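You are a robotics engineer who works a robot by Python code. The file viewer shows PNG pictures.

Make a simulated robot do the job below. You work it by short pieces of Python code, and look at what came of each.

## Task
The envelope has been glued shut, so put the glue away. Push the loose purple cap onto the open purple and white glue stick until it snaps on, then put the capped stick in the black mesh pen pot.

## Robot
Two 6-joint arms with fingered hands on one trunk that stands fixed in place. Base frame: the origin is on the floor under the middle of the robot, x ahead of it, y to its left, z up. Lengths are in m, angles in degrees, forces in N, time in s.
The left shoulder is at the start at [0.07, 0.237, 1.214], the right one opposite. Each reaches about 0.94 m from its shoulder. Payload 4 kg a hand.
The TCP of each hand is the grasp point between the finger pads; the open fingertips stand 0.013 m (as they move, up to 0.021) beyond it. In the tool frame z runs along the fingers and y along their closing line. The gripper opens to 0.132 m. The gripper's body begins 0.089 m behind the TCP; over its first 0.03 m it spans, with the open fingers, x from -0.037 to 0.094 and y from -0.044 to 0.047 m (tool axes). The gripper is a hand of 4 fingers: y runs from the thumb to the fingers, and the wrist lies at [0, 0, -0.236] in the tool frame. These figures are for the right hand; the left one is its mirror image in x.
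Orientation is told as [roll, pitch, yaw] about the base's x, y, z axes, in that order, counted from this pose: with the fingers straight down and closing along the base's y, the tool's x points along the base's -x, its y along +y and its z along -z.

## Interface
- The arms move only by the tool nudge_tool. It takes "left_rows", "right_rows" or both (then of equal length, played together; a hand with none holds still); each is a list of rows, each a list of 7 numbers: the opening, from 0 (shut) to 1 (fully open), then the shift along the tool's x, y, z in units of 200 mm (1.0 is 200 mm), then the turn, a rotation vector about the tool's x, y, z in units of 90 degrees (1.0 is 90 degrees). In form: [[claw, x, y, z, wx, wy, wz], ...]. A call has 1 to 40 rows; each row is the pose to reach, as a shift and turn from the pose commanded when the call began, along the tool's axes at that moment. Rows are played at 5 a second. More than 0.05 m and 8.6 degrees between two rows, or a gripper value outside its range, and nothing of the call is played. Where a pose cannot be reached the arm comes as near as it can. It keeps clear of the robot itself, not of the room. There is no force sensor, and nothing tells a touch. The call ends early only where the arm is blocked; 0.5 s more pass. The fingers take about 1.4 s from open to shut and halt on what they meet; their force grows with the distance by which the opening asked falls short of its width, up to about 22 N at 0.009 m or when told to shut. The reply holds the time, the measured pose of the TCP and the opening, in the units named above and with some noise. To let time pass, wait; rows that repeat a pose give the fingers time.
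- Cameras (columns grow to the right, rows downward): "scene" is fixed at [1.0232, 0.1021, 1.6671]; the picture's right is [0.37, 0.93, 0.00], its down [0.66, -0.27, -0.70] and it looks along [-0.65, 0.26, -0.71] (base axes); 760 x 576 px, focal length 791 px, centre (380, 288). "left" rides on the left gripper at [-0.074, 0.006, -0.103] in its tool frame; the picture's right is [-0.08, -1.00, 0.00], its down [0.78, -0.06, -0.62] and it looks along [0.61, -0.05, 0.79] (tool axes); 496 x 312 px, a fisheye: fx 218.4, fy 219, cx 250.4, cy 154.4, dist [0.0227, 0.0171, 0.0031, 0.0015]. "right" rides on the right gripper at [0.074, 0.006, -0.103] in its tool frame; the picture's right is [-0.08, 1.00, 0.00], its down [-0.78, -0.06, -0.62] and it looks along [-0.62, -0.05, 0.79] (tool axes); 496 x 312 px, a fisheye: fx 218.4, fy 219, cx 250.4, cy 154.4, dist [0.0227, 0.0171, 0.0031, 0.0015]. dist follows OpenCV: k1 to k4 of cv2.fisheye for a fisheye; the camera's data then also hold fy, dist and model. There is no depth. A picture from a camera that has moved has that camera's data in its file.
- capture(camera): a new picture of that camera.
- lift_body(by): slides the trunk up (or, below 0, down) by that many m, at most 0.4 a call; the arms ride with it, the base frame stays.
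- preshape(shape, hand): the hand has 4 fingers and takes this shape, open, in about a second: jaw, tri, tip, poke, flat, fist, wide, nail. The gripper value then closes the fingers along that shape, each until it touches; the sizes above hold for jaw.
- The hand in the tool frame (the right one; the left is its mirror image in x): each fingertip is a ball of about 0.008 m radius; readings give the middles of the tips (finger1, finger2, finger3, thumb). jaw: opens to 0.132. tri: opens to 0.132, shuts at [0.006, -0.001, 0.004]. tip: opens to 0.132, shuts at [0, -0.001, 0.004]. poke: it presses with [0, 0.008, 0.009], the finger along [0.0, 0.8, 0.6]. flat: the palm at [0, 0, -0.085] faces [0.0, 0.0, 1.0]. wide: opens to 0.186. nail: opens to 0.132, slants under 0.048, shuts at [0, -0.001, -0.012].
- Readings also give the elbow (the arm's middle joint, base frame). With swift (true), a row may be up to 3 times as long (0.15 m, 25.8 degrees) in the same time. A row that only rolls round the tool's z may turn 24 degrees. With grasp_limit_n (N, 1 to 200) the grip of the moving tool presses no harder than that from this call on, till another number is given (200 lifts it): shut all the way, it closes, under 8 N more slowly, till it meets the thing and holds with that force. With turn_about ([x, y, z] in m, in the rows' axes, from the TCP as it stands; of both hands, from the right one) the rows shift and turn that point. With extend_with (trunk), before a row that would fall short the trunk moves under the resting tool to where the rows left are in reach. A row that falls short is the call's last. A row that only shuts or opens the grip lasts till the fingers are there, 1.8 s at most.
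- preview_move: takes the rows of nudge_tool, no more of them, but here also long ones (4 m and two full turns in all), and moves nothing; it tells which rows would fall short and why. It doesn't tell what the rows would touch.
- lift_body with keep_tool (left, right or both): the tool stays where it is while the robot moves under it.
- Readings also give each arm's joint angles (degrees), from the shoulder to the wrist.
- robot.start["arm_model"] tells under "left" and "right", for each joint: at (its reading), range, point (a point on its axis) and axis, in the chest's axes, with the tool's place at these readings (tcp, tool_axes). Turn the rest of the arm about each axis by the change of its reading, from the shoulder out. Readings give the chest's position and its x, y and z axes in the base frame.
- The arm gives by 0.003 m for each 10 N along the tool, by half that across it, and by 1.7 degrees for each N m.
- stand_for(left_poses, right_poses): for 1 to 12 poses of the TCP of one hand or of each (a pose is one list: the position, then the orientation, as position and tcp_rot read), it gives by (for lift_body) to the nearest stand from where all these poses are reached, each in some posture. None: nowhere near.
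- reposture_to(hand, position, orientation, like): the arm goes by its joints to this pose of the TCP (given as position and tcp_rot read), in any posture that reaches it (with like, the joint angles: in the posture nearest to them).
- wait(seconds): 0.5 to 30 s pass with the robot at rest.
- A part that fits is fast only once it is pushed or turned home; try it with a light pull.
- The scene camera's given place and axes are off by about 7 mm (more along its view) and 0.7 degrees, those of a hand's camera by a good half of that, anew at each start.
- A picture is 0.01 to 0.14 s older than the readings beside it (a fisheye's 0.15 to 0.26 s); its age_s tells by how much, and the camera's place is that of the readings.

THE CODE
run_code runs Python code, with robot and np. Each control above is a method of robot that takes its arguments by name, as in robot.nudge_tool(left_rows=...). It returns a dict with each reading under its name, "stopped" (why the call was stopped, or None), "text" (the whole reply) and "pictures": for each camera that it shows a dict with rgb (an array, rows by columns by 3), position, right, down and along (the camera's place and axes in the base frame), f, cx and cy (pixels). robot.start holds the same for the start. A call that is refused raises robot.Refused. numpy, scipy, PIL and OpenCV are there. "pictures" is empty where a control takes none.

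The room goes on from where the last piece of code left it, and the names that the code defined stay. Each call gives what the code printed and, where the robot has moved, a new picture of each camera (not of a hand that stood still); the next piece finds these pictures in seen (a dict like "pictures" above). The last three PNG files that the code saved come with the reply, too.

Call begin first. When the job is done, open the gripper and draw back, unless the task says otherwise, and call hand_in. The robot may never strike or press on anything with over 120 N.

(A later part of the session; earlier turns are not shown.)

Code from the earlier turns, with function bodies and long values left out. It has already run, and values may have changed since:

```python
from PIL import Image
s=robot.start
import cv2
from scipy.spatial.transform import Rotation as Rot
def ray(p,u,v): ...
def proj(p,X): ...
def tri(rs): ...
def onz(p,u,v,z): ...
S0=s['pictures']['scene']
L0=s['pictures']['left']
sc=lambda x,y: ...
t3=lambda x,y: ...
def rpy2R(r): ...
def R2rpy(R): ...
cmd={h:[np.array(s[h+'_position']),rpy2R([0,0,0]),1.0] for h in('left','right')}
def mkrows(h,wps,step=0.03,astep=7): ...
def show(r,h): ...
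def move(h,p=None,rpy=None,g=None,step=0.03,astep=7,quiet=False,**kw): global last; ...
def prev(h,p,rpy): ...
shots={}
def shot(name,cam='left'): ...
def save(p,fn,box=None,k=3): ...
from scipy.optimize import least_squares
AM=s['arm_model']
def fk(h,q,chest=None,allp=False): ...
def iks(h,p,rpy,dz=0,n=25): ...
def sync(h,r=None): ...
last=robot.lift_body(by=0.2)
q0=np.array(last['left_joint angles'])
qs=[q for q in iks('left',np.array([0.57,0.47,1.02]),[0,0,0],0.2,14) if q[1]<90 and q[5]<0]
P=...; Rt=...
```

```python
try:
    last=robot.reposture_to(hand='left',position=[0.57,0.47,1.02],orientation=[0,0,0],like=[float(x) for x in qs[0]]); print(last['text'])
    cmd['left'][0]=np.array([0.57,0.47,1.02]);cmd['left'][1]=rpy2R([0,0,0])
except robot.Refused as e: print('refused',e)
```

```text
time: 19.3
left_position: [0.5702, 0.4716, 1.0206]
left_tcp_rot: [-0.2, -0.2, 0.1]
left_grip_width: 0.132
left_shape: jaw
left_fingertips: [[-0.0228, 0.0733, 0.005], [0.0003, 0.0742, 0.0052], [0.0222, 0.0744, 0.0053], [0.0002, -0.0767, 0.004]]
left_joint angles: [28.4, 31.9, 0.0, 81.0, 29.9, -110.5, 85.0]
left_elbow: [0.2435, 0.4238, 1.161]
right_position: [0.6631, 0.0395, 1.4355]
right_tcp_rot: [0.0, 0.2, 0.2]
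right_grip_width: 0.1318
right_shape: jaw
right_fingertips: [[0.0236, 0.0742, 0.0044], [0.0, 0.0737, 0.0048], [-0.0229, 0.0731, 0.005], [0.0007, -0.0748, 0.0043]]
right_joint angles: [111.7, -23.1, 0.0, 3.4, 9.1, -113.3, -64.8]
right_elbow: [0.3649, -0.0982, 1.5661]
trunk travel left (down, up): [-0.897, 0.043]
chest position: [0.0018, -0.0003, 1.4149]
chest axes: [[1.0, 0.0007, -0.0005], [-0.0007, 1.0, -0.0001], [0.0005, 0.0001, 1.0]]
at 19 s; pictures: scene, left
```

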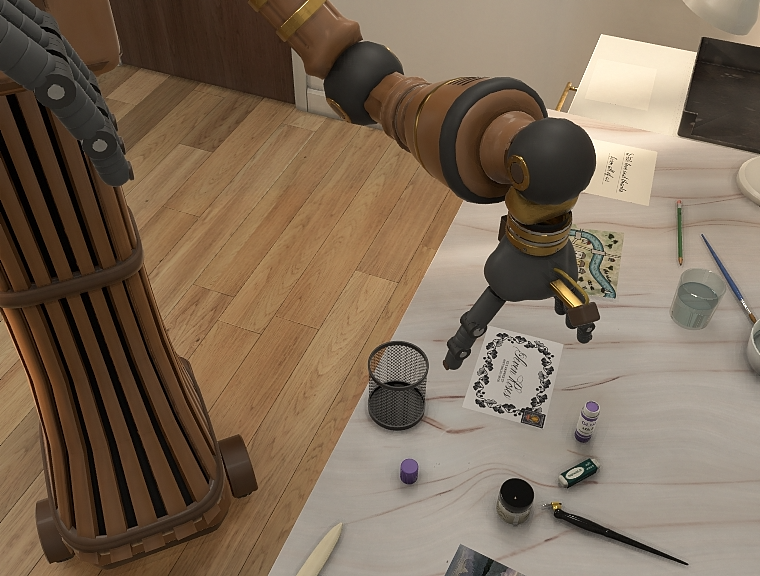

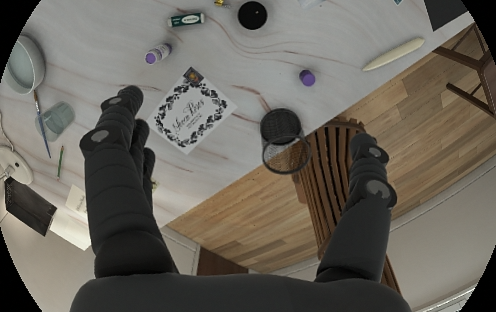

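```python
def move(h,p=None,rpy=None,g=None,step=0.03,astep=7,quiet=False,**kw):
    global last
    p=cmd[h][0] if p is None else p
    R=cmd[h][1] if rpy is None else (rpy if np.ndim(rpy)==2 else rpy2R(rpy))
    g=cmd[h][2] if g is None else g
    rows,new=mkrows(h,[(p,R,g)],step,astep)
    r=robot.nudge_tool(**{h+'_rows':rows},**kw); last=r
    cmd[h]=new
    if not quiet or r['stopped']: show(r,h)
    odd=[l for l in r['text'].split('\n') if l.split(':')[0] not in KNOWN]
    if odd: print('  NOTE',odd)
    if r['stopped'] or 'out of reach' in r['text']:
        sync(h,r); raise RuntimeError('short or stopped: '+str(r['stopped']))
    return r
KNOWN=set(l.split(':')[0] for l in last['text'].split('\n'))|{"left joints allow a turn about the tool's z of","right joints allow a turn about the tool's z of"}
def shot(name,scene=True):
    global last
    last=robot.wait(seconds=0.5)
    p=dict(robot.capture(camera='left')['pictures']['left']); p['read']=last; p['cmd']=[cmd['left'][0].copy(),cmd['left'][1].copy()]
    if scene: p['scene']=dict(robot.capture(camera='scene')['pictures']['scene'])
    shots[name]=p; return p
for i in range(3):
    p=shot('m0'); print(last['left_position'],last['left_tcp_rot'],last['left_joint angles'],p['position'],p['along'])
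for i,(pp,rr) in enumerate([([0.56,0.38,0.93],[0,0,0]),([0.54,0.40,0.95],[0,0,-45]),([0.52,0.44,0.96],[0,0,-90]),([0.54,0.53,0.94],[0,0,-45]),([0.57,0.57,0.93],[0,0,0]),([0.55,0.56,0.95],[0,0,45])]):
    move('left',pp,rr); shot('m%d'%(i+1))
def mosaic(names,fn,k=1.5,cols=2):
    ims=[cv2.resize(shots[n]['rgb'],None,fx=k,fy=k,interpolation=cv2.INTER_CUBIC) for n in names]
    while len(ims)%cols: ims.append(ims[0]*0)
    Image.fromarray(np.vstack([np.hstack(ims[i:i+cols]) for i in range(0,len(ims),cols)])).save(fn)
mosaic(['m%d'%i for i in range(1,7)],'a.png')
```

```text
[0.5677, 0.4708, 1.0204] [-0.1, -0.2, 0.1] [28.4, 32.0, 0.0, 81.1, 30.0, -110.5, 85.1] [0.6436 0.4761 1.1246] [-0.6122 -0.0482 -0.7892]
[0.5698, 0.4699, 1.0195] [-0.2, -0.2, 0.2] [28.4, 32.0, 0.0, 81.0, 30.0, -110.5, 85.1] [0.6443 0.4771 1.1243] [-0.61   -0.0501 -0.7908]
[0.5703, 0.4702, 1.0188] [-0.2, -0.2, 0.1] [28.4, 31.8, 0.0, 81.0, 29.8, -110.5, 85.0] [0.6452 0.4756 1.1229] [-0.6122 -0.0495 -0.7891]
left t 23.1 pos [0.5616, 0.3782, 0.9315] rot [-0.1, -0.1, 0.1] w 0.132 q [21.6, 19.0, 0.0, 82.7, 18.2, -104.5, 87.6] stop None
left t 26.4 pos [0.5391, 0.3988, 0.949] rot [0.2, -0.1, -45.0] w 0.132 q [18.5, 23.9, 0.0, 88.4, 23.7, -106.8, 44.4] stop None
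left t 28.6 pos [0.5202, 0.4393, 0.959] rot [0.2, -0.1, -90.0] w 0.132 q [15.7, 31.6, 0.0, 90.0, 31.7, -105.5, 0.0] stop None
left t 31.7 pos [0.5387, 0.531, 0.9389] rot [-0.1, 0.2, -45.0] w 0.132 q [21.5, 36.6, 0.0, 72.6, 33.7, -97.3, 34.6] stop None
left t 34.0 pos [0.57, 0.5714, 0.9289] rot [-0.1, 0.1, -0.1] w 0.132 q [32.0, 35.2, 0.0, 54.6, 29.4, -91.9, 70.4] stop None
left t 36.3 pos [0.5498, 0.559, 0.9493] rot [0.0, 0.0, 45.2] w 0.132 q [25.8, 38.0, 0.0, 66.3, 33.8, -96.4, 120.8] stop None
at 37 s; pictures: scene, left, a.png
```

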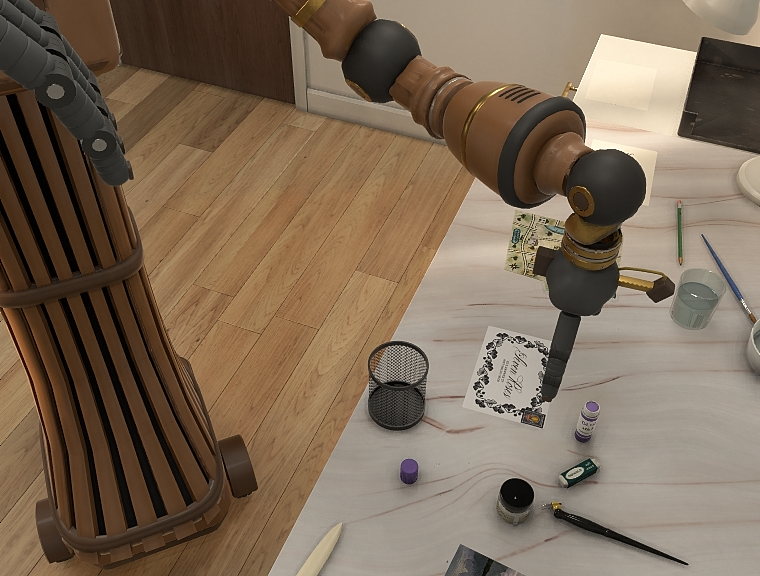

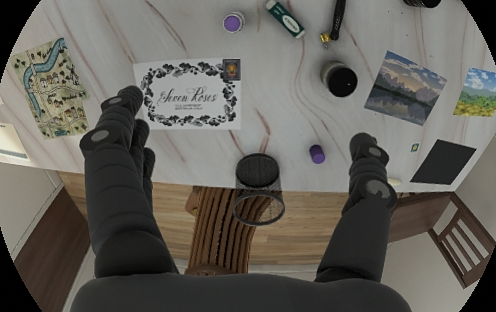

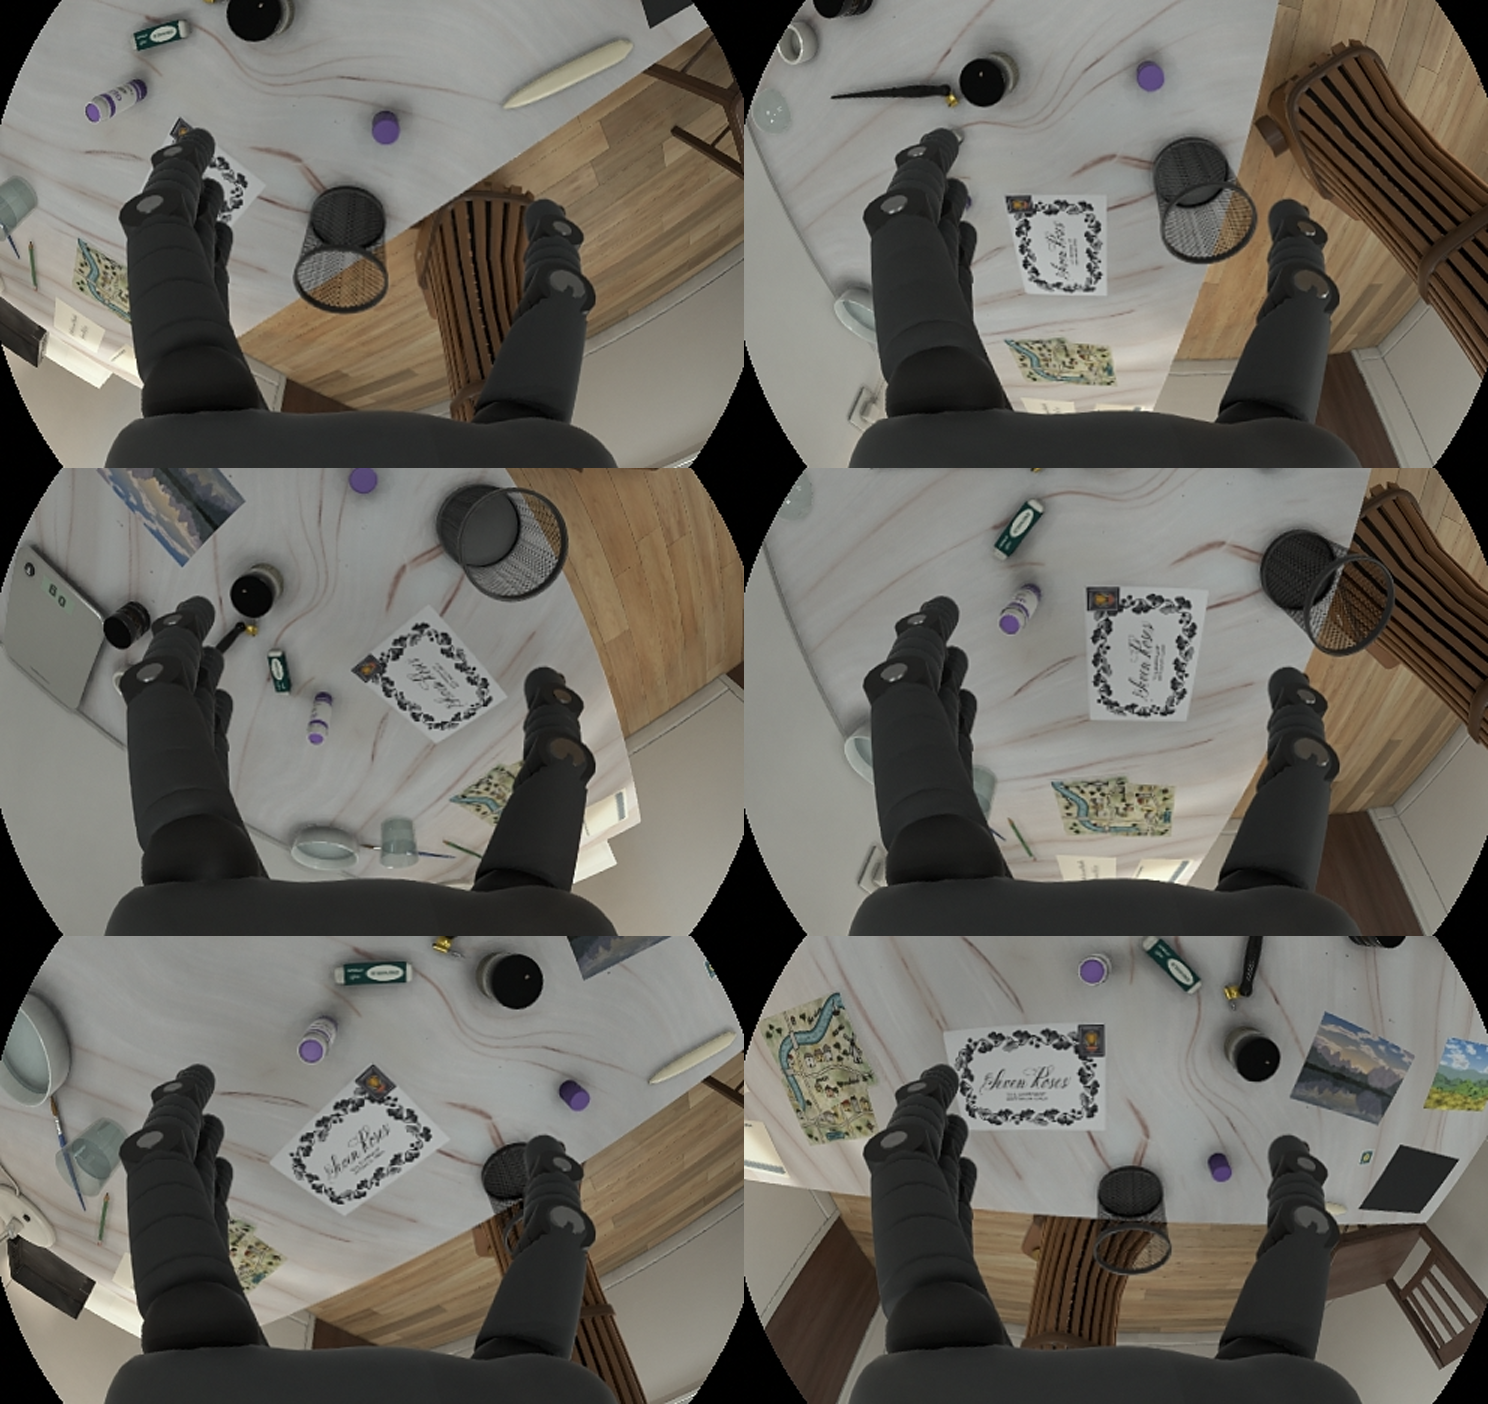

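```python
def camR(p): return np.stack([p['right'],p['down'],p['along']],1)
# nominal hand-eye from readings
Ts=[];Rs=[]
for n in ['m%d'%i for i in range(7)]:
    p=shots[n]; R=rpy2R(p['read']['left_tcp_rot']); Ts.append(R.T@(p['position']-np.array(p['read']['left_position']))); Rs.append(R.T@camR(p))
print(np.mean(Ts,0),np.std(Ts,0)); 
T_he0=np.array([-0.074,0.006,-0.103]); R_he0=Rot.from_matrix(np.array(Rs)).mean().as_matrix(); print(R_he0)
X0,X1,Y0,Y1,RES=0.25,0.85,0.15,0.90,0.001
gx,gy=np.meshgrid(np.arange(X0,X1,RES),np.arange(Y0,Y1,RES),indexing='ij')
# mask of hand in left cam (jaw open)
hm=np.ones((312,496),np.uint8)*255
cv2.fillPoly(hm,[np.array([[72,140],[100,95],[130,80],[150,95],[160,150],[160,220],[185,268],[310,268],[345,190],[345,128],[380,128],[402,190],[390,280],[420,311],[62,311],[88,275]])],0)
yy,xx=np.mgrid[:312,:496]; hm[np.hypot(xx-250,yy-154)>243]=0
def rect(p,z,mask=None):
    uv=proj(p,np.stack([gx,gy,gx*0+z],-1)).astype(np.float32)
    im=cv2.remap(p['rgb'],uv[...,0],uv[...,1],cv2.INTER_CUBIC)
    m=cv2.remap(np.ones(p['rgb'].shape[:2],np.uint8)*255 if mask is None else mask,uv[...,0],uv[...,1],cv2.INTER_NEAREST)
    return im,m
ims=[]
for n in ['m0','m1','m3','m5','m6']:
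    im,m=rect(shots[n],0.755,hm); im[m==0]=0; ims.append(im)
ims.append(rect(S0,0.755)[0])
Image.fromarray(np.vstack([np.hstack(ims[:3]),np.hstack(ims[3:])])).resize((1800,960)).save('a.png')
```

```text
[-0.0746  0.0052 -0.1032] [0.0011 0.0009 0.0008]
[[-0.0785  0.7848  0.6148]
 [-0.9969 -0.0625 -0.0475]
 [ 0.0011 -0.6166  0.7873]]
at 37 s; pictures: a.png
```

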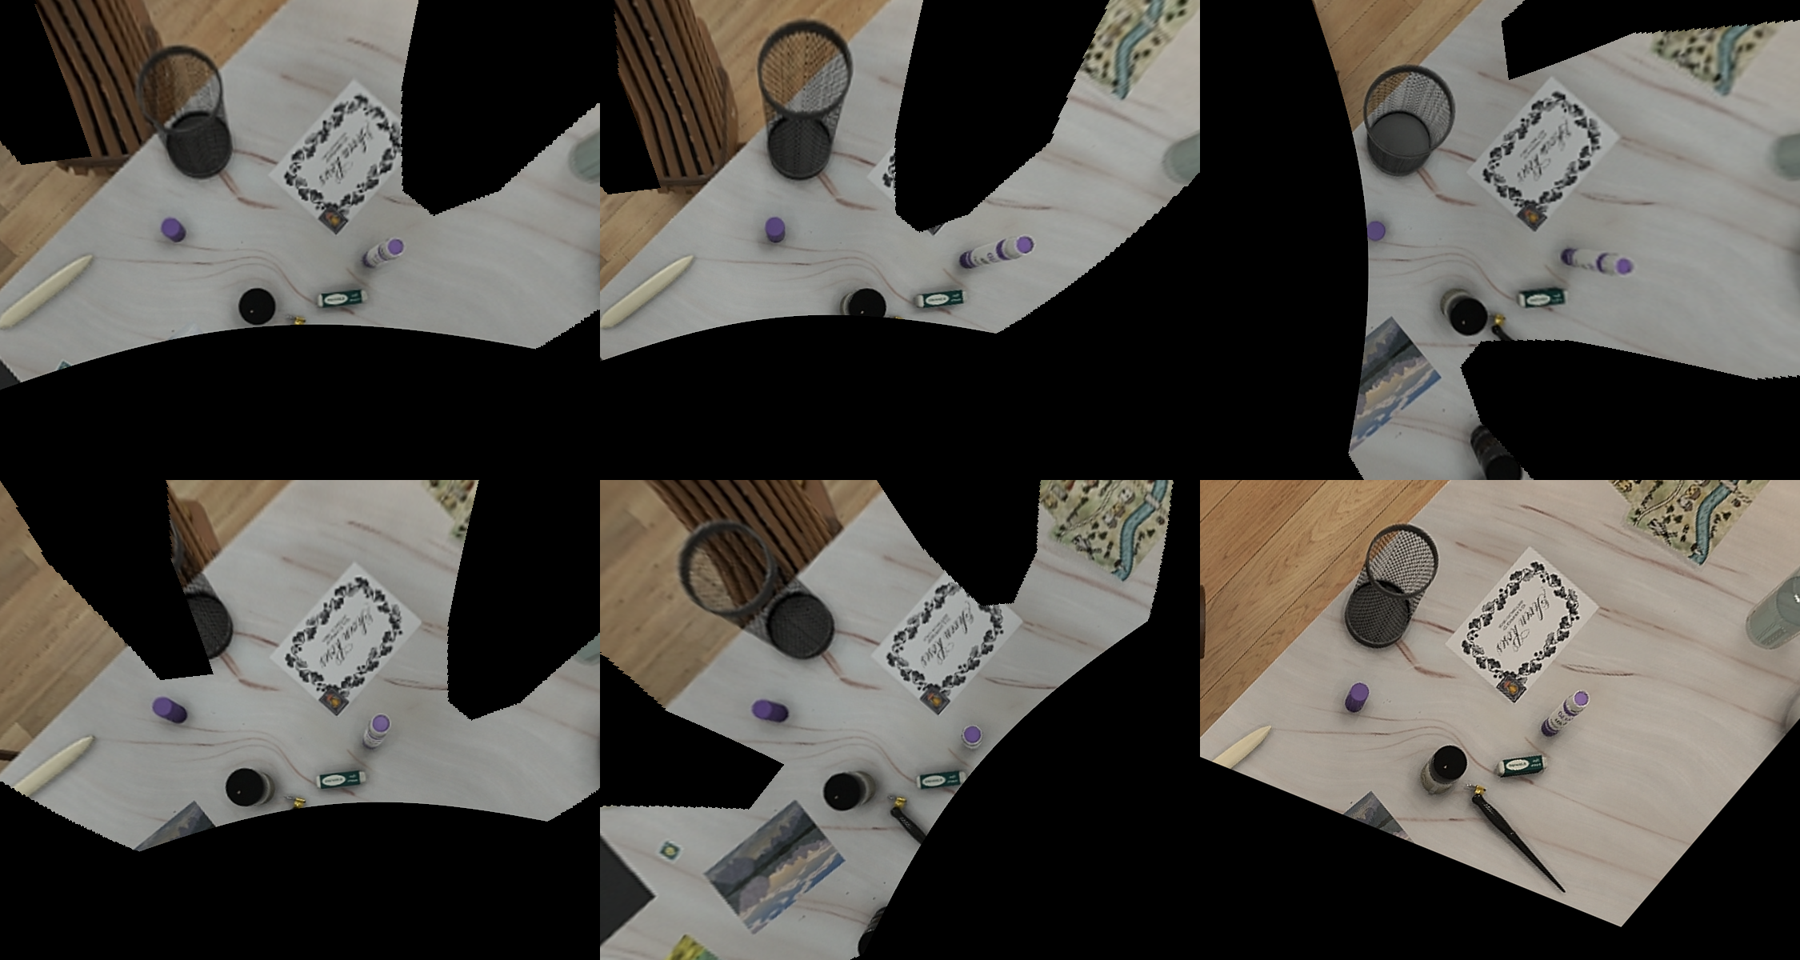

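```python
lm_m=[(1513,687),(1468,650),(1487,612),(1510,585),(1534,572),(1565,595),(1578,620),(1555,645),(1535,668),(1490,672),(1520,630),(1540,608),(1428,675),(1447,678),(1572,667),(1612,673),(1432,737),(1675,540),(1650,510),(1700,505),(1640,520),(1372,805),(1372,818),(1680,495),(1440,640),(1565,530),(1398,728)]
LM0=np.array([[X0+(y-480)/0.8*RES,Y0+(x-1200)/0.8*RES,0.755] for x,y in lm_m])
LMuv=proj(S0,LM0)
def patch(p,c,z,hw,res,mask=None):
    a=np.arange(-hw,hw+1)*res; px,py=np.meshgrid(c[0]+a,c[1]+a,indexing='ij')
    uv=proj(p,np.stack([px,py,px*0+z],-1)).astype(np.float32)
    g=p['rgb'].astype(np.float32).mean(2)
    im=cv2.remap(g,uv[...,0],uv[...,1],cv2.INTER_CUBIC)
    m=cv2.remap(np.ones(g.shape,np.uint8)*255 if mask is None else mask,uv[...,0],uv[...,1],cv2.INTER_NEAREST)
    return cv2.GaussianBlur(im,(0,0),1.5),m
def match(Sp,p,z,srch,off=(0,0),mask=hm,thr=0.8,hw=30,res=0.0005):
    out={}
    for i,uv in enumerate(LMuv):
        c=onz(Sp,*uv,z); T,_=patch(Sp,c,z,hw,res)
        c2=c+np.r_[off,0]; I,m=patch(p,c2,z,hw+srch,res,mask)
        r=cv2.matchTemplate(I,T,cv2.TM_CCOEFF_NORMED); a,b=np.unravel_index(r.argmax(),r.shape)
        if r[a,b]<thr or min(a,b)==0 or max(a,b)==2*srch or m[a:a+2*hw+1,b:b+2*hw+1].min()==0: continue
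        da=(r[a-1,b]-r[a+1,b])/(2*(r[a-1,b]-2*r[a,b]+r[a+1,b])); db=(r[a,b-1]-r[a,b+1])/(2*(r[a,b-1]-2*r[a,b]+r[a,b+1]))
        out[i]=proj(p,c2+np.array([a+da-srch,b+db-srch,0])*res)
    return out
def setcam(p,pos,R):
    q=dict(p); q['position']=pos; q['right'],q['down'],q['along']=R[:,0],R[:,1],R[:,2]; return q
def toolpose(p):
    R=camR(p)@R_he0.T; R=Rot.from_matrix(R).as_matrix(); t=p['position']-R@T_he0
    if 'read' in p and 'left_position' in p['read']:
        R=Rot.from_matrix([R,rpy2R(p['read']['left_tcp_rot'])]).mean().as_matrix(); t=(t+np.array(p['read']['left_position']))/2
    if 'cmd' in p: t=(t+p['cmd'][0])/2
    return t,R
def handcam(p,he,dp=np.zeros(6)):
    t,R=toolpose(p); t=t+dp[:3]; R=Rot.from_rotvec(dp[3:]).as_matrix()@R
    return setcam(p,t+R@(T_he0+he[:3]),R@Rot.from_rotvec(he[3:]).as_matrix()@R_he0)
def scenecam(sc_,p=None): 
    p=p or S0
    return setcam(p,S0['position']+sc_[:3],Rot.from_rotvec(sc_[3:]).as_matrix()@camR(S0))
shots['l0']=dict(L0); shots['l0']['read']=s
names=['l0','l1','l2','l3']+['m%d'%i for i in range(7)]
def BA(names,obs,he,sc_,z):
    n=len(names); tp=[toolpose(shots[k]) for k in names]
    def f(x):
        he=x[:6];sc_=x[6:12];z=x[12];dp=x[13:].reshape(n,6)
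        Sp=scenecam(sc_); L=np.array([onz(Sp,*uv,z) for uv in LMuv]); r=[]
        for j,k in enumerate(names):
            if not obs[k]: continue
            t,R=tp[j]; t=t+dp[j,:3]; R=Rot.from_rotvec(dp[j,3:]).as_matrix()@R
            c=setcam(shots[k],t+R@(T_he0+he[:3]),R@Rot.from_rotvec(he[3:]).as_matrix()@R_he0)
            ids=list(obs[k]); r.append(((proj(c,L[ids])-np.array([obs[k][i] for i in ids]))/0.2).ravel())
        r+= [he[:3]/0.003,he[3:]/0.006,sc_[:3]/0.01,sc_[3:]/0.015,(dp[:,:3]/0.0006).ravel(),(dp[:,3:]/0.0012).ravel()]
        return np.concatenate(r)
    r=least_squares(f,np.r_[he,sc_,z,np.zeros(6*n)],loss='soft_l1',f_scale=2,x_scale=0.001)
    C=np.linalg.inv(r.jac.T@r.jac); x=r.x
    print('rms',np.sqrt(np.mean(r.fun**2)),'med',np.median(abs(r.fun)),'he',x[:6],'sc',x[6:12],'z',x[12],'\nsd',np.sqrt(np.diag(C))[:13])
    return x[:6],x[6:12],x[12],dict(zip(names,x[13:].reshape(n,6)))
obs={k:match(S0,shots[k],0.755,30,(0.016,0.026)) for k in names}; print({k:len(v) for k,v in obs.items()})
he,sc_,ZT,dps=BA(names,obs,np.zeros(6),np.zeros(6),0.755)
obs={k:match(scenecam(sc_),handcam(shots[k],he,dps[k]),ZT,6) for k in names}; print({k:len(v) for k,v in obs.items()})
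he,sc_,ZT,dps=BA(names,obs,he,sc_,ZT)
for k in names: print(k,dps[k]*1000)
```

```text
{'l0': 14, 'l1': 17, 'l2': 19, 'l3': 13, 'm0': 15, 'm1': 8, 'm2': 16, 'm3': 18, 'm4': 21, 'm5': 19, 'm6': 22}
rms 2.893822254942675 med 0.41642032081323777 he [ 0.0021 -0.0002  0.0001  0.0016 -0.0041  0.0052] sc [ 0.0047  0.0059 -0.0001  0.0087 -0.0038 -0.0204] z 0.7464341675294011 
sd [0.0006 0.0006 0.0029 0.001  0.001  0.0027 0.002  0.002  0.0034 0.0011
 0.0012 0.0027 0.003 ]
{'l0': 14, 'l1': 15, 'l2': 19, 'l3': 13, 'm0': 16, 'm1': 6, 'm2': 16, 'm3': 18, 'm4': 21, 'm5': 19, 'm6': 22}
rms 0.9568721340087274 med 0.3680566328612115 he [ 0.0018 -0.0004  0.0001  0.0012 -0.0035  0.0062] sc [ 0.0047  0.0058 -0.0005  0.0085 -0.0033 -0.0213] z 0.7465208661379187 
sd [0.0006 0.0006 0.0029 0.001  0.001  0.0028 0.002  0.002  0.0034 0.0011
 0.0012 0.0028 0.003 ]
l0 [-0.022  -0.2425 -0.0303 -0.0377  0.1555  1.0492]
l1 [-0.9909  1.8789 -0.2207  0.9583  1.0734  0.4148]
l2 [-0.0398 -2.2908  1.3388 -2.0736 -0.2829 -1.099 ]
l3 [-2.2427  0.551   0.2689  0.3204  1.0484  0.3746]
m0 [ 0.6066 -0.2431 -0.1528 -0.3808 -0.5119  0.1639]
m1 [ 0.5908 -0.7543  0.7466  0.4455  0.1586 -0.2649]
m2 [ 0.1848 -0.2863 -0.4607 -0.5807 -0.0276  0.5218]
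m3 [ 0.3447 -0.0007 -0.1092 -0.1833 -1.1016 -0.9251]
m4 [-0.3259  0.1861 -0.6554 -0.9185 -0.2973 -0.8283]
m5 [ 0.3971  0.4277 -0.5036  0.4537  0.0846  0.7766]
m6 [ 0.2233  0.3522  0.1915 -0.0575 -0.4927 -0.4741]
at 37 s; pictures: none, as the robot has not moved
```

```python
SC=scenecam(sc_)
HC={k:handcam(shots[k],he,dps[k]) for k in names}
def m15(i,x,y): return ((x-744*((i-1)%2)+.5)/1.5-.5,(y-468*((i-1)//2)+.5)/1.5-.5)
print('stick top',tri([ray(SC,*sc(1010,386)),ray(HC['l1'],*t3(473,190)),ray(HC['l2'],*t3(601,278)),ray(HC['l3'],*t3(414,245)),ray(HC['m5'],*m15(5,312,1050)),ray(HC['m6'],*m15(6,1092,971)),ray(HC['m4'],*m15(4,1010,625))]))
print('cap top',tri([ray(SC,*sc(277,624)),ray(HC['l1'],*t3(930,254)),ray(HC['l2'],*t3(1076,349)),ray(HC['l3'],*t3(953,309)),ray(HC['m2'],*m15(2,1150,77))]))
print('pot top',tri([ray(SC,*sc(233,222)),ray(HC['l1'],*t3(865,472)),ray(HC['l3'],*t3(875,559)),ray(HC['l0'],*t3(962,132))]))
print('pot bot',tri([ray(SC,*sc(228,381)),ray(HC['l1'],*t3(848,388)),ray(HC['l3'],*t3(855,452)),ray(HC['l0'],*t3(927,114))]))
print('ink',tri([ray(SC,*sc(708,735)),ray(HC['l1'],*t3(769,68)),ray(HC['l3'],*t3(765,93)),ray(HC['l2'],*t3(946,153))]))
save(S0,'a.png',(560,390,620,450),14);save(S0,'b.png',(385,445,435,495),14)
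```

```text
stick top (array([0.5732, 0.6153, 0.8153]), [0.0006, 0.0002, 0.0005, 0.0008, 0.0007, 0.0, 0.0013])
cap top (array([0.5378, 0.3682, 0.7718]), [0.0009, 0.0003, 0.0007, 0.0003, 0.0004])
pot top (array([0.4297, 0.3992, 0.8409]), [0.0005, 0.0009, 0.0014, 0.0007])
pot bot (array([0.4295, 0.3988, 0.7507]), [0.0011, 0.0007, 0.0012, 0.0008])
ink (array([0.6333, 0.4709, 0.7865]), [0.0003, 0.0005, 0.0003, 0.0005])
at 37 s; pictures: a.png, b.png
```

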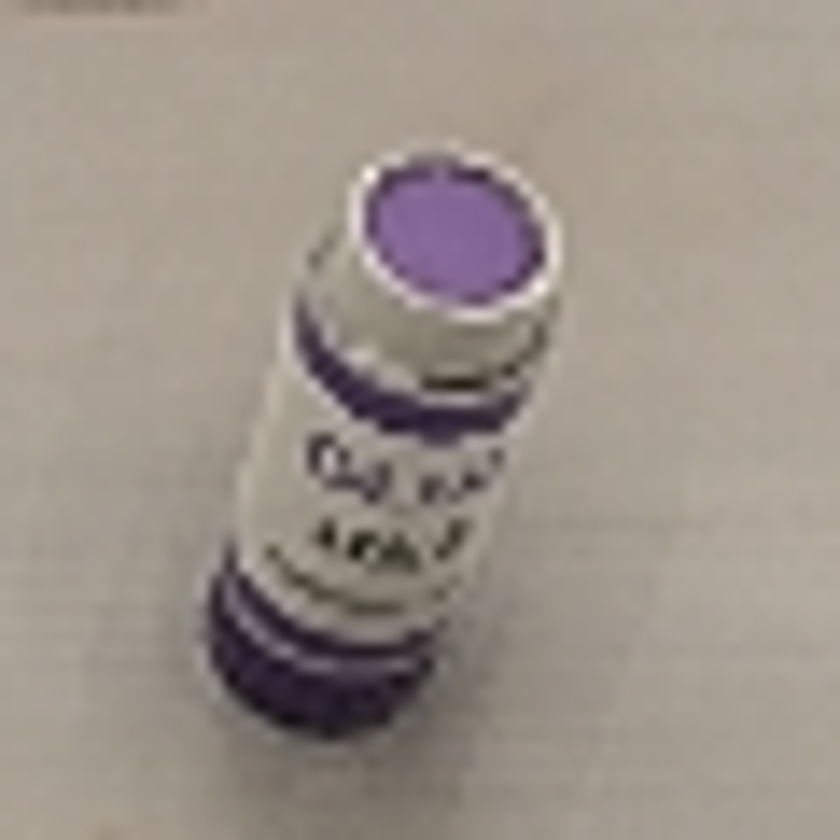

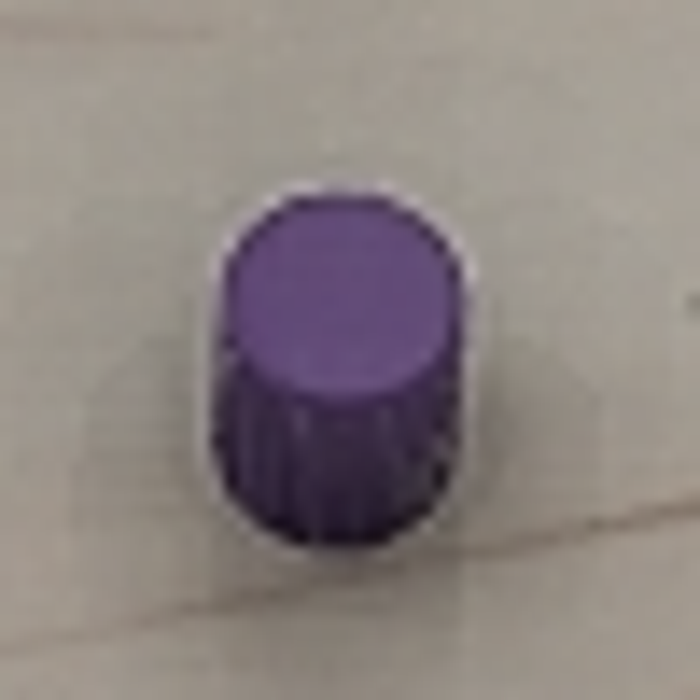

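```python
move('left',[0.56,0.50,0.93],[0,0,0])
last=robot.preshape(shape='tri',hand='left'); print(last['left_fingertips'],last['left_grip_width'])
for g in (0.6,0.4,0.3,0.18):
    move('left',g=g,quiet=True); p=shot('tri%g'%g); print(g,last['left_fingertips'],last['left_grip_width'])
last=robot.preshape(shape='tip',hand='left'); print(last['left_fingertips'],last['left_grip_width']); cmd['left'][2]=1.0
for g in (0.4,0.18):
    move('left',g=g,quiet=True); p=shot('tip%g'%g); print(g,last['left_fingertips'],last['left_grip_width'])
mosaic(['tri0.4','tri0.18','tip0.4','tip0.18'],'a.png')
Image.fromarray(np.hstack([cv2.resize(shots[n]['scene']['rgb'][230:450,440:660],None,fx=3.5,fy=3.5,interpolation=cv2.INTER_CUBIC) for n in('tri0.18','tip0.18')])).save('b.png')
```

```text
left t 38.6 pos [0.5599, 0.4994, 0.9291] rot [0.2, 0.1, 0.1] w 0.132 q [24.7, 31.3, 0.0, 70.1, 28.2, -97.5, 79.8] stop None
[[-0.0228, 0.0733, 0.005], [0.0003, 0.0742, 0.0052], [0.0231, 0.1018, -0.0119], [0.0004, -0.0759, 0.0034]] 0.132
0.6 [[-0.0231, 0.0472, 0.0053], [-0.0001, 0.0461, 0.005], [0.0232, 0.1003, -0.0095], [0.0002, -0.0484, 0.0034]] 0.0789
0.4 [[-0.0237, 0.0337, 0.0044], [0.0001, 0.034, 0.0049], [0.0219, 0.1033, -0.0128], [-0.0002, -0.0361, 0.0032]] 0.0534
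0.3 [[-0.0234, 0.027, 0.0053], [-0.0002, 0.0286, 0.0053], [0.0231, 0.1005, -0.01], [-0.0001, -0.0293, 0.0039]] 0.0383
0.18 [[-0.0239, 0.02, 0.0046], [-0.0004, 0.0203, 0.0049], [0.0232, 0.102, -0.0111], [-0.0002, -0.0214, 0.0033]] 0.0254
[[-0.0227, 0.0953, -0.0059], [0.0, 0.0731, 0.0063], [0.0232, 0.102, -0.0111], [-0.0001, -0.0707, 0.0056]] 0.1247
0.4 [[-0.0232, 0.1033, -0.0122], [0.0003, 0.0339, 0.0061], [0.0236, 0.1022, -0.0119], [-0.0003, -0.0367, 0.0045]] 0.0526
0.18 [[-0.0226, 0.1024, -0.0111], [0.0, 0.019, 0.0047], [0.0229, 0.1026, -0.0121], [0.0007, -0.0213, 0.0024]] 0.0233
at 53 s; pictures: scene, left, a.png, b.png
```

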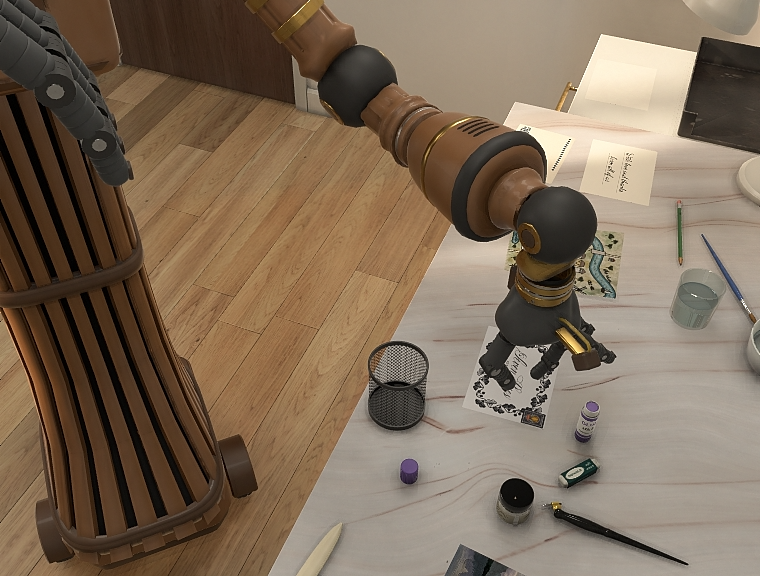

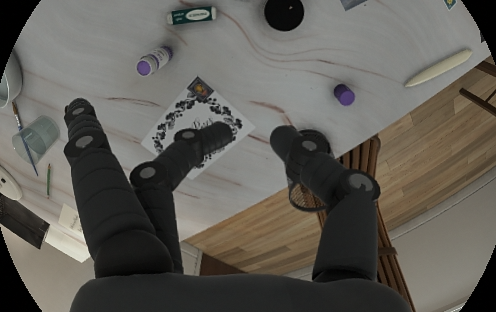

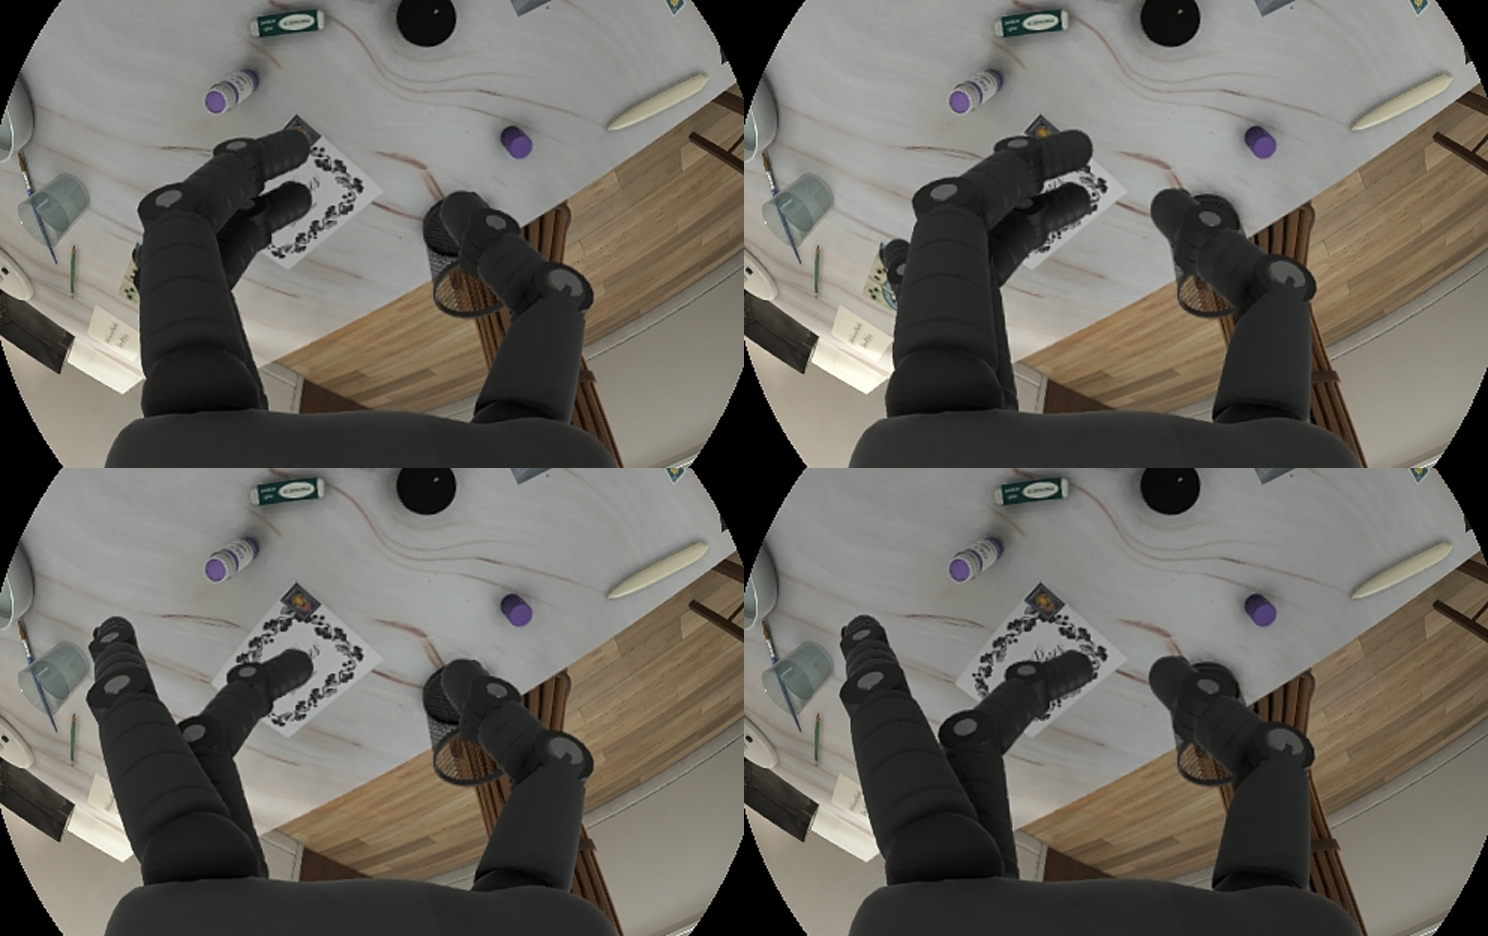

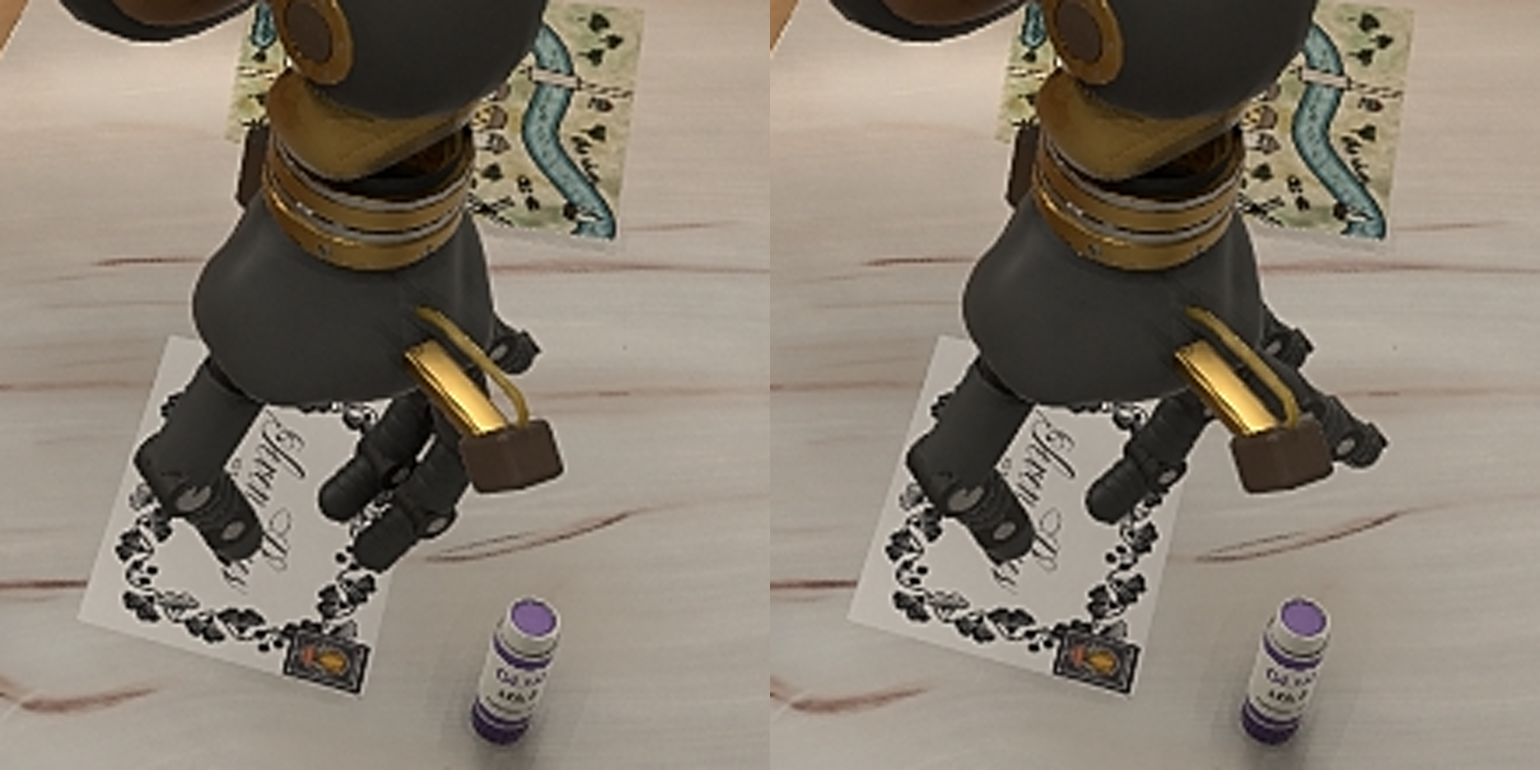

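```python
from PIL import ImageDraw
def circ(c,r,ax=(0,0,1),n=72):
    ax=np.array(ax,float);ax/=np.linalg.norm(ax); u=np.cross(ax,[1,0.01,0]);u/=np.linalg.norm(u);v=np.cross(ax,u); a=np.linspace(0,2*np.pi,n+1)[:,None]
    return np.array(c)+r*(np.cos(a)*u+np.sin(a)*v)
def overlay(p,curves,box,k,gain=1.0,gamma=1.0):
    a=(np.clip((p['rgb']/255.*gain),0,1)**gamma*255).astype(np.uint8)
    im=Image.fromarray(a).crop(box); im=im.resize((int(im.width*k),int(im.height*k)),Image.BICUBIC); d=ImageDraw.Draw(im)
    for C in curves:
        col=(255,0,0)
        if isinstance(C,tuple): C,col=C
        uv=(proj(p,C)-box[:2]+.5)*k-.5
        for x in uv: d.ellipse([x[0]-.8,x[1]-.8,x[0]+.8,x[1]+.8],fill=col)
    return im
def hcat(ims):
    H=max(i.height for i in ims); o=Image.new('RGB',(sum(i.width for i in ims),H)); x=0
    for i in ims: o.paste(i,(x,0)); x+=i.width
    return o
def vcat(ims):
    W=max(i.width for i in ims); o=Image.new('RGB',(W,sum(i.height for i in ims))); y=0
    for i in ims: o.paste(i,(0,y)); y+=i.height
    return o
def balls(p,cam):
    t,R=toolpose(p); out=[]
    for f in p['read']['left_fingertips']:
        c=t+R@np.array(f); out.append(circ(c,0.008,c-cam['position'],36))
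    return out
ims=[];ims2=[]
for n in ['tri0.18','tip0.18']:
    p=shots[n]; c=handcam(p,he); ims.append(overlay(c,balls(p,c),(170,70,330,180),5,gamma=0.6))
    c=scenecam(sc_,p['scene']); ims2.append(overlay(c,balls(p,c),(480,340,580,410),8,gamma=0.6))
vcat([hcat(ims),hcat(ims2)]).save('a.png')
```

```text
at 53 s; pictures: a.png
```

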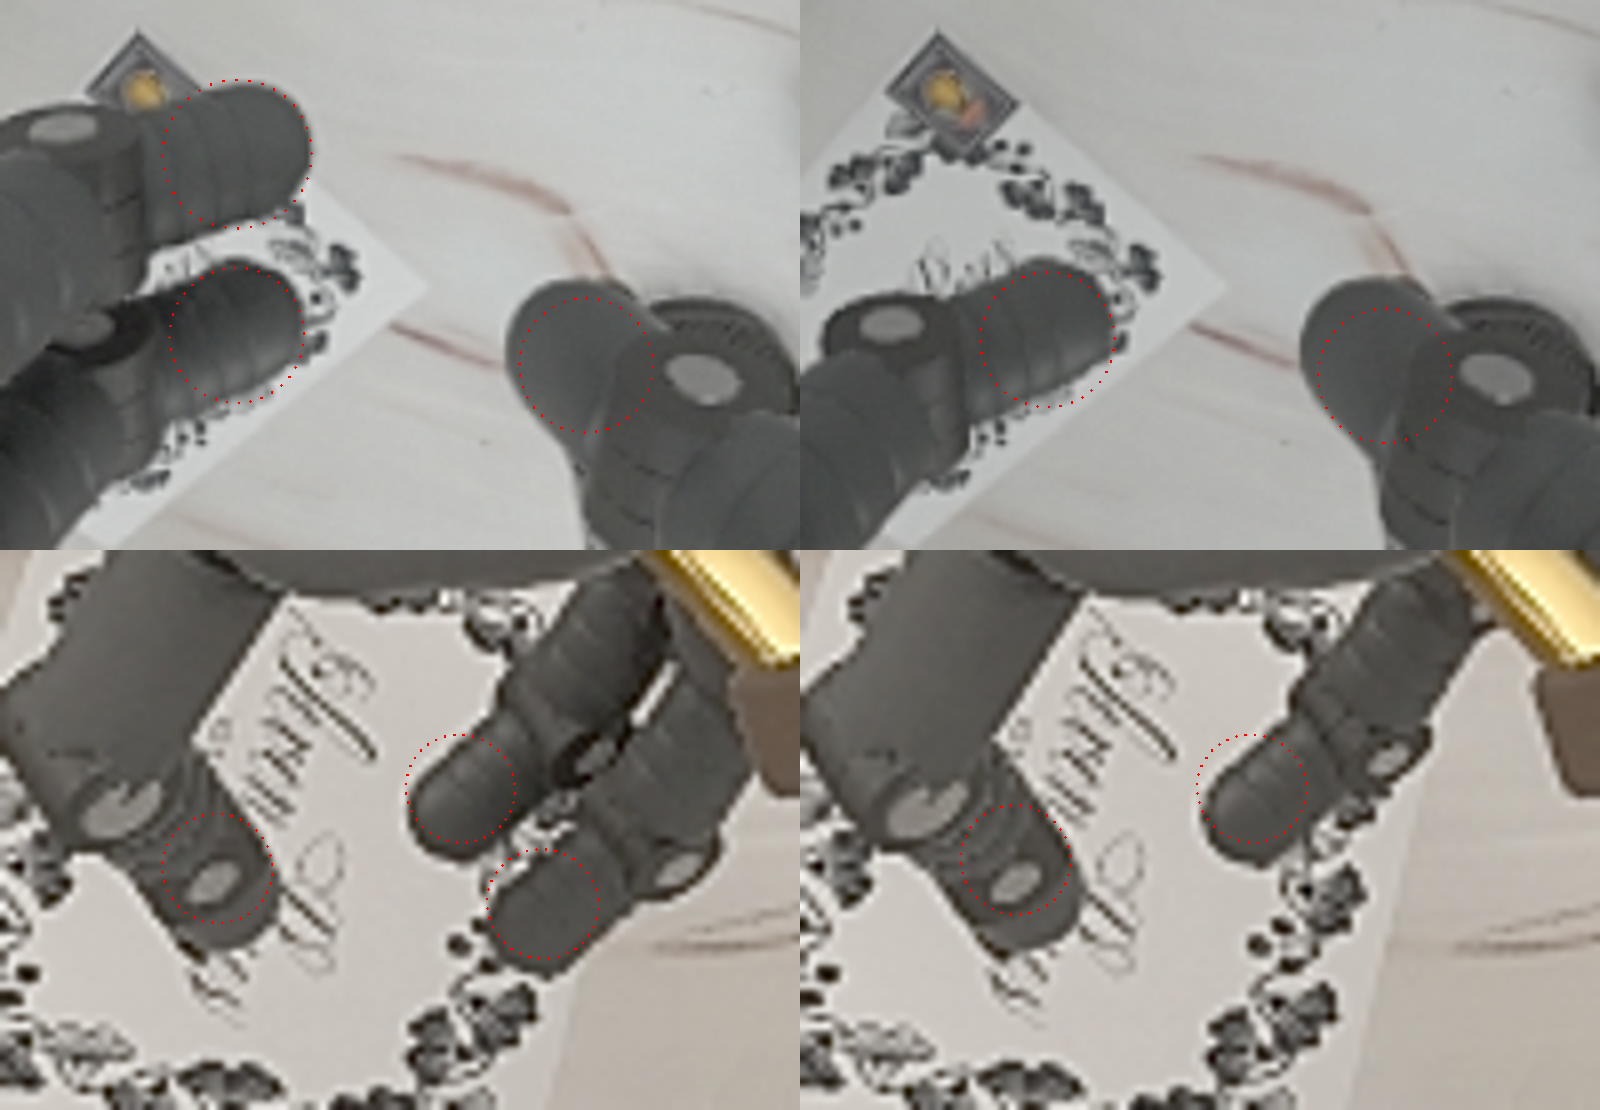

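```python
last=robot.preshape(shape='jaw',hand='left'); cmd['left'][2]=1.0
move('left',g=1.0,quiet=True)
for i,(pp,rr) in enumerate([([0.54,0.53,0.92],[25,0,0]),([0.54,0.53,0.92],[-25,0,0]),([0.53,0.55,0.91],[0,-30,0]),([0.53,0.55,0.91],[0,12,0]),([0.56,0.58,0.90],[0,-25,45]),([0.55,0.58,0.90],[0,-25,-45])]):
    move('left',pp,rr); shot('n%d'%(i+1))
move('left',[0.56,0.58,0.92],[0,0,0])
mosaic(['n%d'%i for i in range(1,7)],'a.png')
names=['m%d'%i for i in range(7)]+['n%d'%i for i in range(1,7)]+['l0','l1']
for k in names:
    if k[0]=='n': obs[k]=match(scenecam(sc_),handcam(shots[k],he),ZT,14)
print({k:len(v) for k,v in obs.items()})
he,sc_,ZT,dps=BA(names,obs,he,sc_,ZT)
obs={k:match(scenecam(sc_),handcam(shots[k],he,dps[k]),ZT,4) for k in names}
he,sc_,ZT,dps=BA(names,obs,he,sc_,ZT)
for k in names: print(k,dps[k]*1000)
```

```text
left t 55.3 pos [0.5381, 0.5298, 0.9198] rot [25.0, 0.2, 0.2] w 0.1319 q [18.0, 25.2, 0.0, 79.0, -0.9, -95.5, 82.4] stop None
left t 57.8 pos [0.539, 0.5314, 0.9206] rot [-25.0, 0.2, -0.2] w 0.1319 q [33.0, 38.7, 0.0, 43.2, 54.0, -95.7, 62.6] stop None
left t 60.0 pos [0.5303, 0.5473, 0.911] rot [-0.2, -29.9, 0.2] w 0.1319 q [-5.6, 49.9, 0.0, 86.6, 51.9, -52.4, 86.9] stop None
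left t 62.2 pos [0.5285, 0.551, 0.9083] rot [0.1, 12.2, 0.3] w 0.1319 q [32.8, 31.8, 0.0, 51.7, 22.3, -100.5, 70.8] stop None
left t 65.1 pos [0.5592, 0.5803, 0.8988] rot [-0.2, -25.2, 45.0] w 0.1319 q [9.8, 36.5, 0.0, 78.5, 20.0, -70.9, 130.8] stop None
left t 68.7 pos [0.5503, 0.58, 0.9006] rot [0.1, -25.3, -45.1] w 0.1319 q [19.5, 44.7, 0.0, 53.0, 66.7, -74.6, 14.4] stop None
left t 71.2 pos [0.5609, 0.5827, 0.9211] rot [-0.1, 0.1, 0.0] w 0.1319 q [31.0, 36.1, 0.0, 53.6, 30.6, -90.4, 69.4] stop None
{'l0': 14, 'l1': 15, 'l2': 19, 'l3': 13, 'm0': 16, 'm1': 6, 'm2': 16, 'm3': 18, 'm4': 21, 'm5': 19, 'm6': 22, 'n1': 19, 'n2': 10, 'n3': 17, 'n4': 19, 'n5': 15, 'n6': 17}
rms 0.9233828140951328 med 0.38425576519209415 he [ 0.002   0.0001 -0.0023  0.0021 -0.0028  0.0018] sc [ 0.0048  0.0083  0.0008  0.009  -0.0031 -0.017 ] z 0.7498547164296259 
sd [0.0005 0.0004 0.0008 0.0008 0.0008 0.0018 0.0015 0.0015 0.002  0.0009
 0.0009 0.0018 0.0008]
rms 0.8148116346464235 med 0.3827254284711401 he [ 0.002   0.0001 -0.0023  0.0022 -0.0027  0.0018] sc [ 0.0045  0.0081  0.0012  0.009  -0.0036 -0.017 ] z 0.749772936850928 
sd [0.0005 0.0004 0.0008 0.0008 0.0008 0.0018 0.0015 0.0015 0.002  0.0009
 0.0009 0.0018 0.0008]
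m0 [ 0.3558  0.0752 -0.0168  0.0819 -0.3047 -0.216 ]
m1 [ 0.4718 -0.3466  0.632   0.8556  0.4462 -0.2244]
m2 [ 0.1703 -0.1568 -0.3207 -0.3742 -0.0616  0.4802]
m3 [ 0.1496 -0.0741  0.0082 -0.7609 -1.0115 -0.6287]
m4 [-0.9135  0.0971 -0.2711 -1.2604 -0.6031 -0.8826]
m5 [-0.3497  0.5957 -0.362   0.353   0.5472  0.479 ]
m6 [-0.4759  0.5053  0.3729  0.4068  0.679  -0.6319]
n1 [-0.1007 -0.4346 -0.3276 -1.2791  0.1898  0.8399]
n2 [ 0.3931  0.1894  0.437  -0.2515 -0.1361 -0.6603]
n3 [-0.3242  0.2437 -0.9677  0.4976  0.116   1.3747]
n4 [ 0.0996  0.0846  0.0788 -0.2356 -0.256   0.5899]
n5 [ 0.9683 -1.0374  0.2918 -2.0474 -1.1174 -0.9614]
n6 [ 0.6422 -0.8049  0.3209 -1.0164 -0.7677 -1.3673]
l0 [-0.1094 -0.3695  0.1067 -0.0896  0.401   0.7952]
l1 [-1.289   2.3538 -0.1103  1.1744  1.2562  0.4787]
at 71 s; pictures: scene, left, a.png
```

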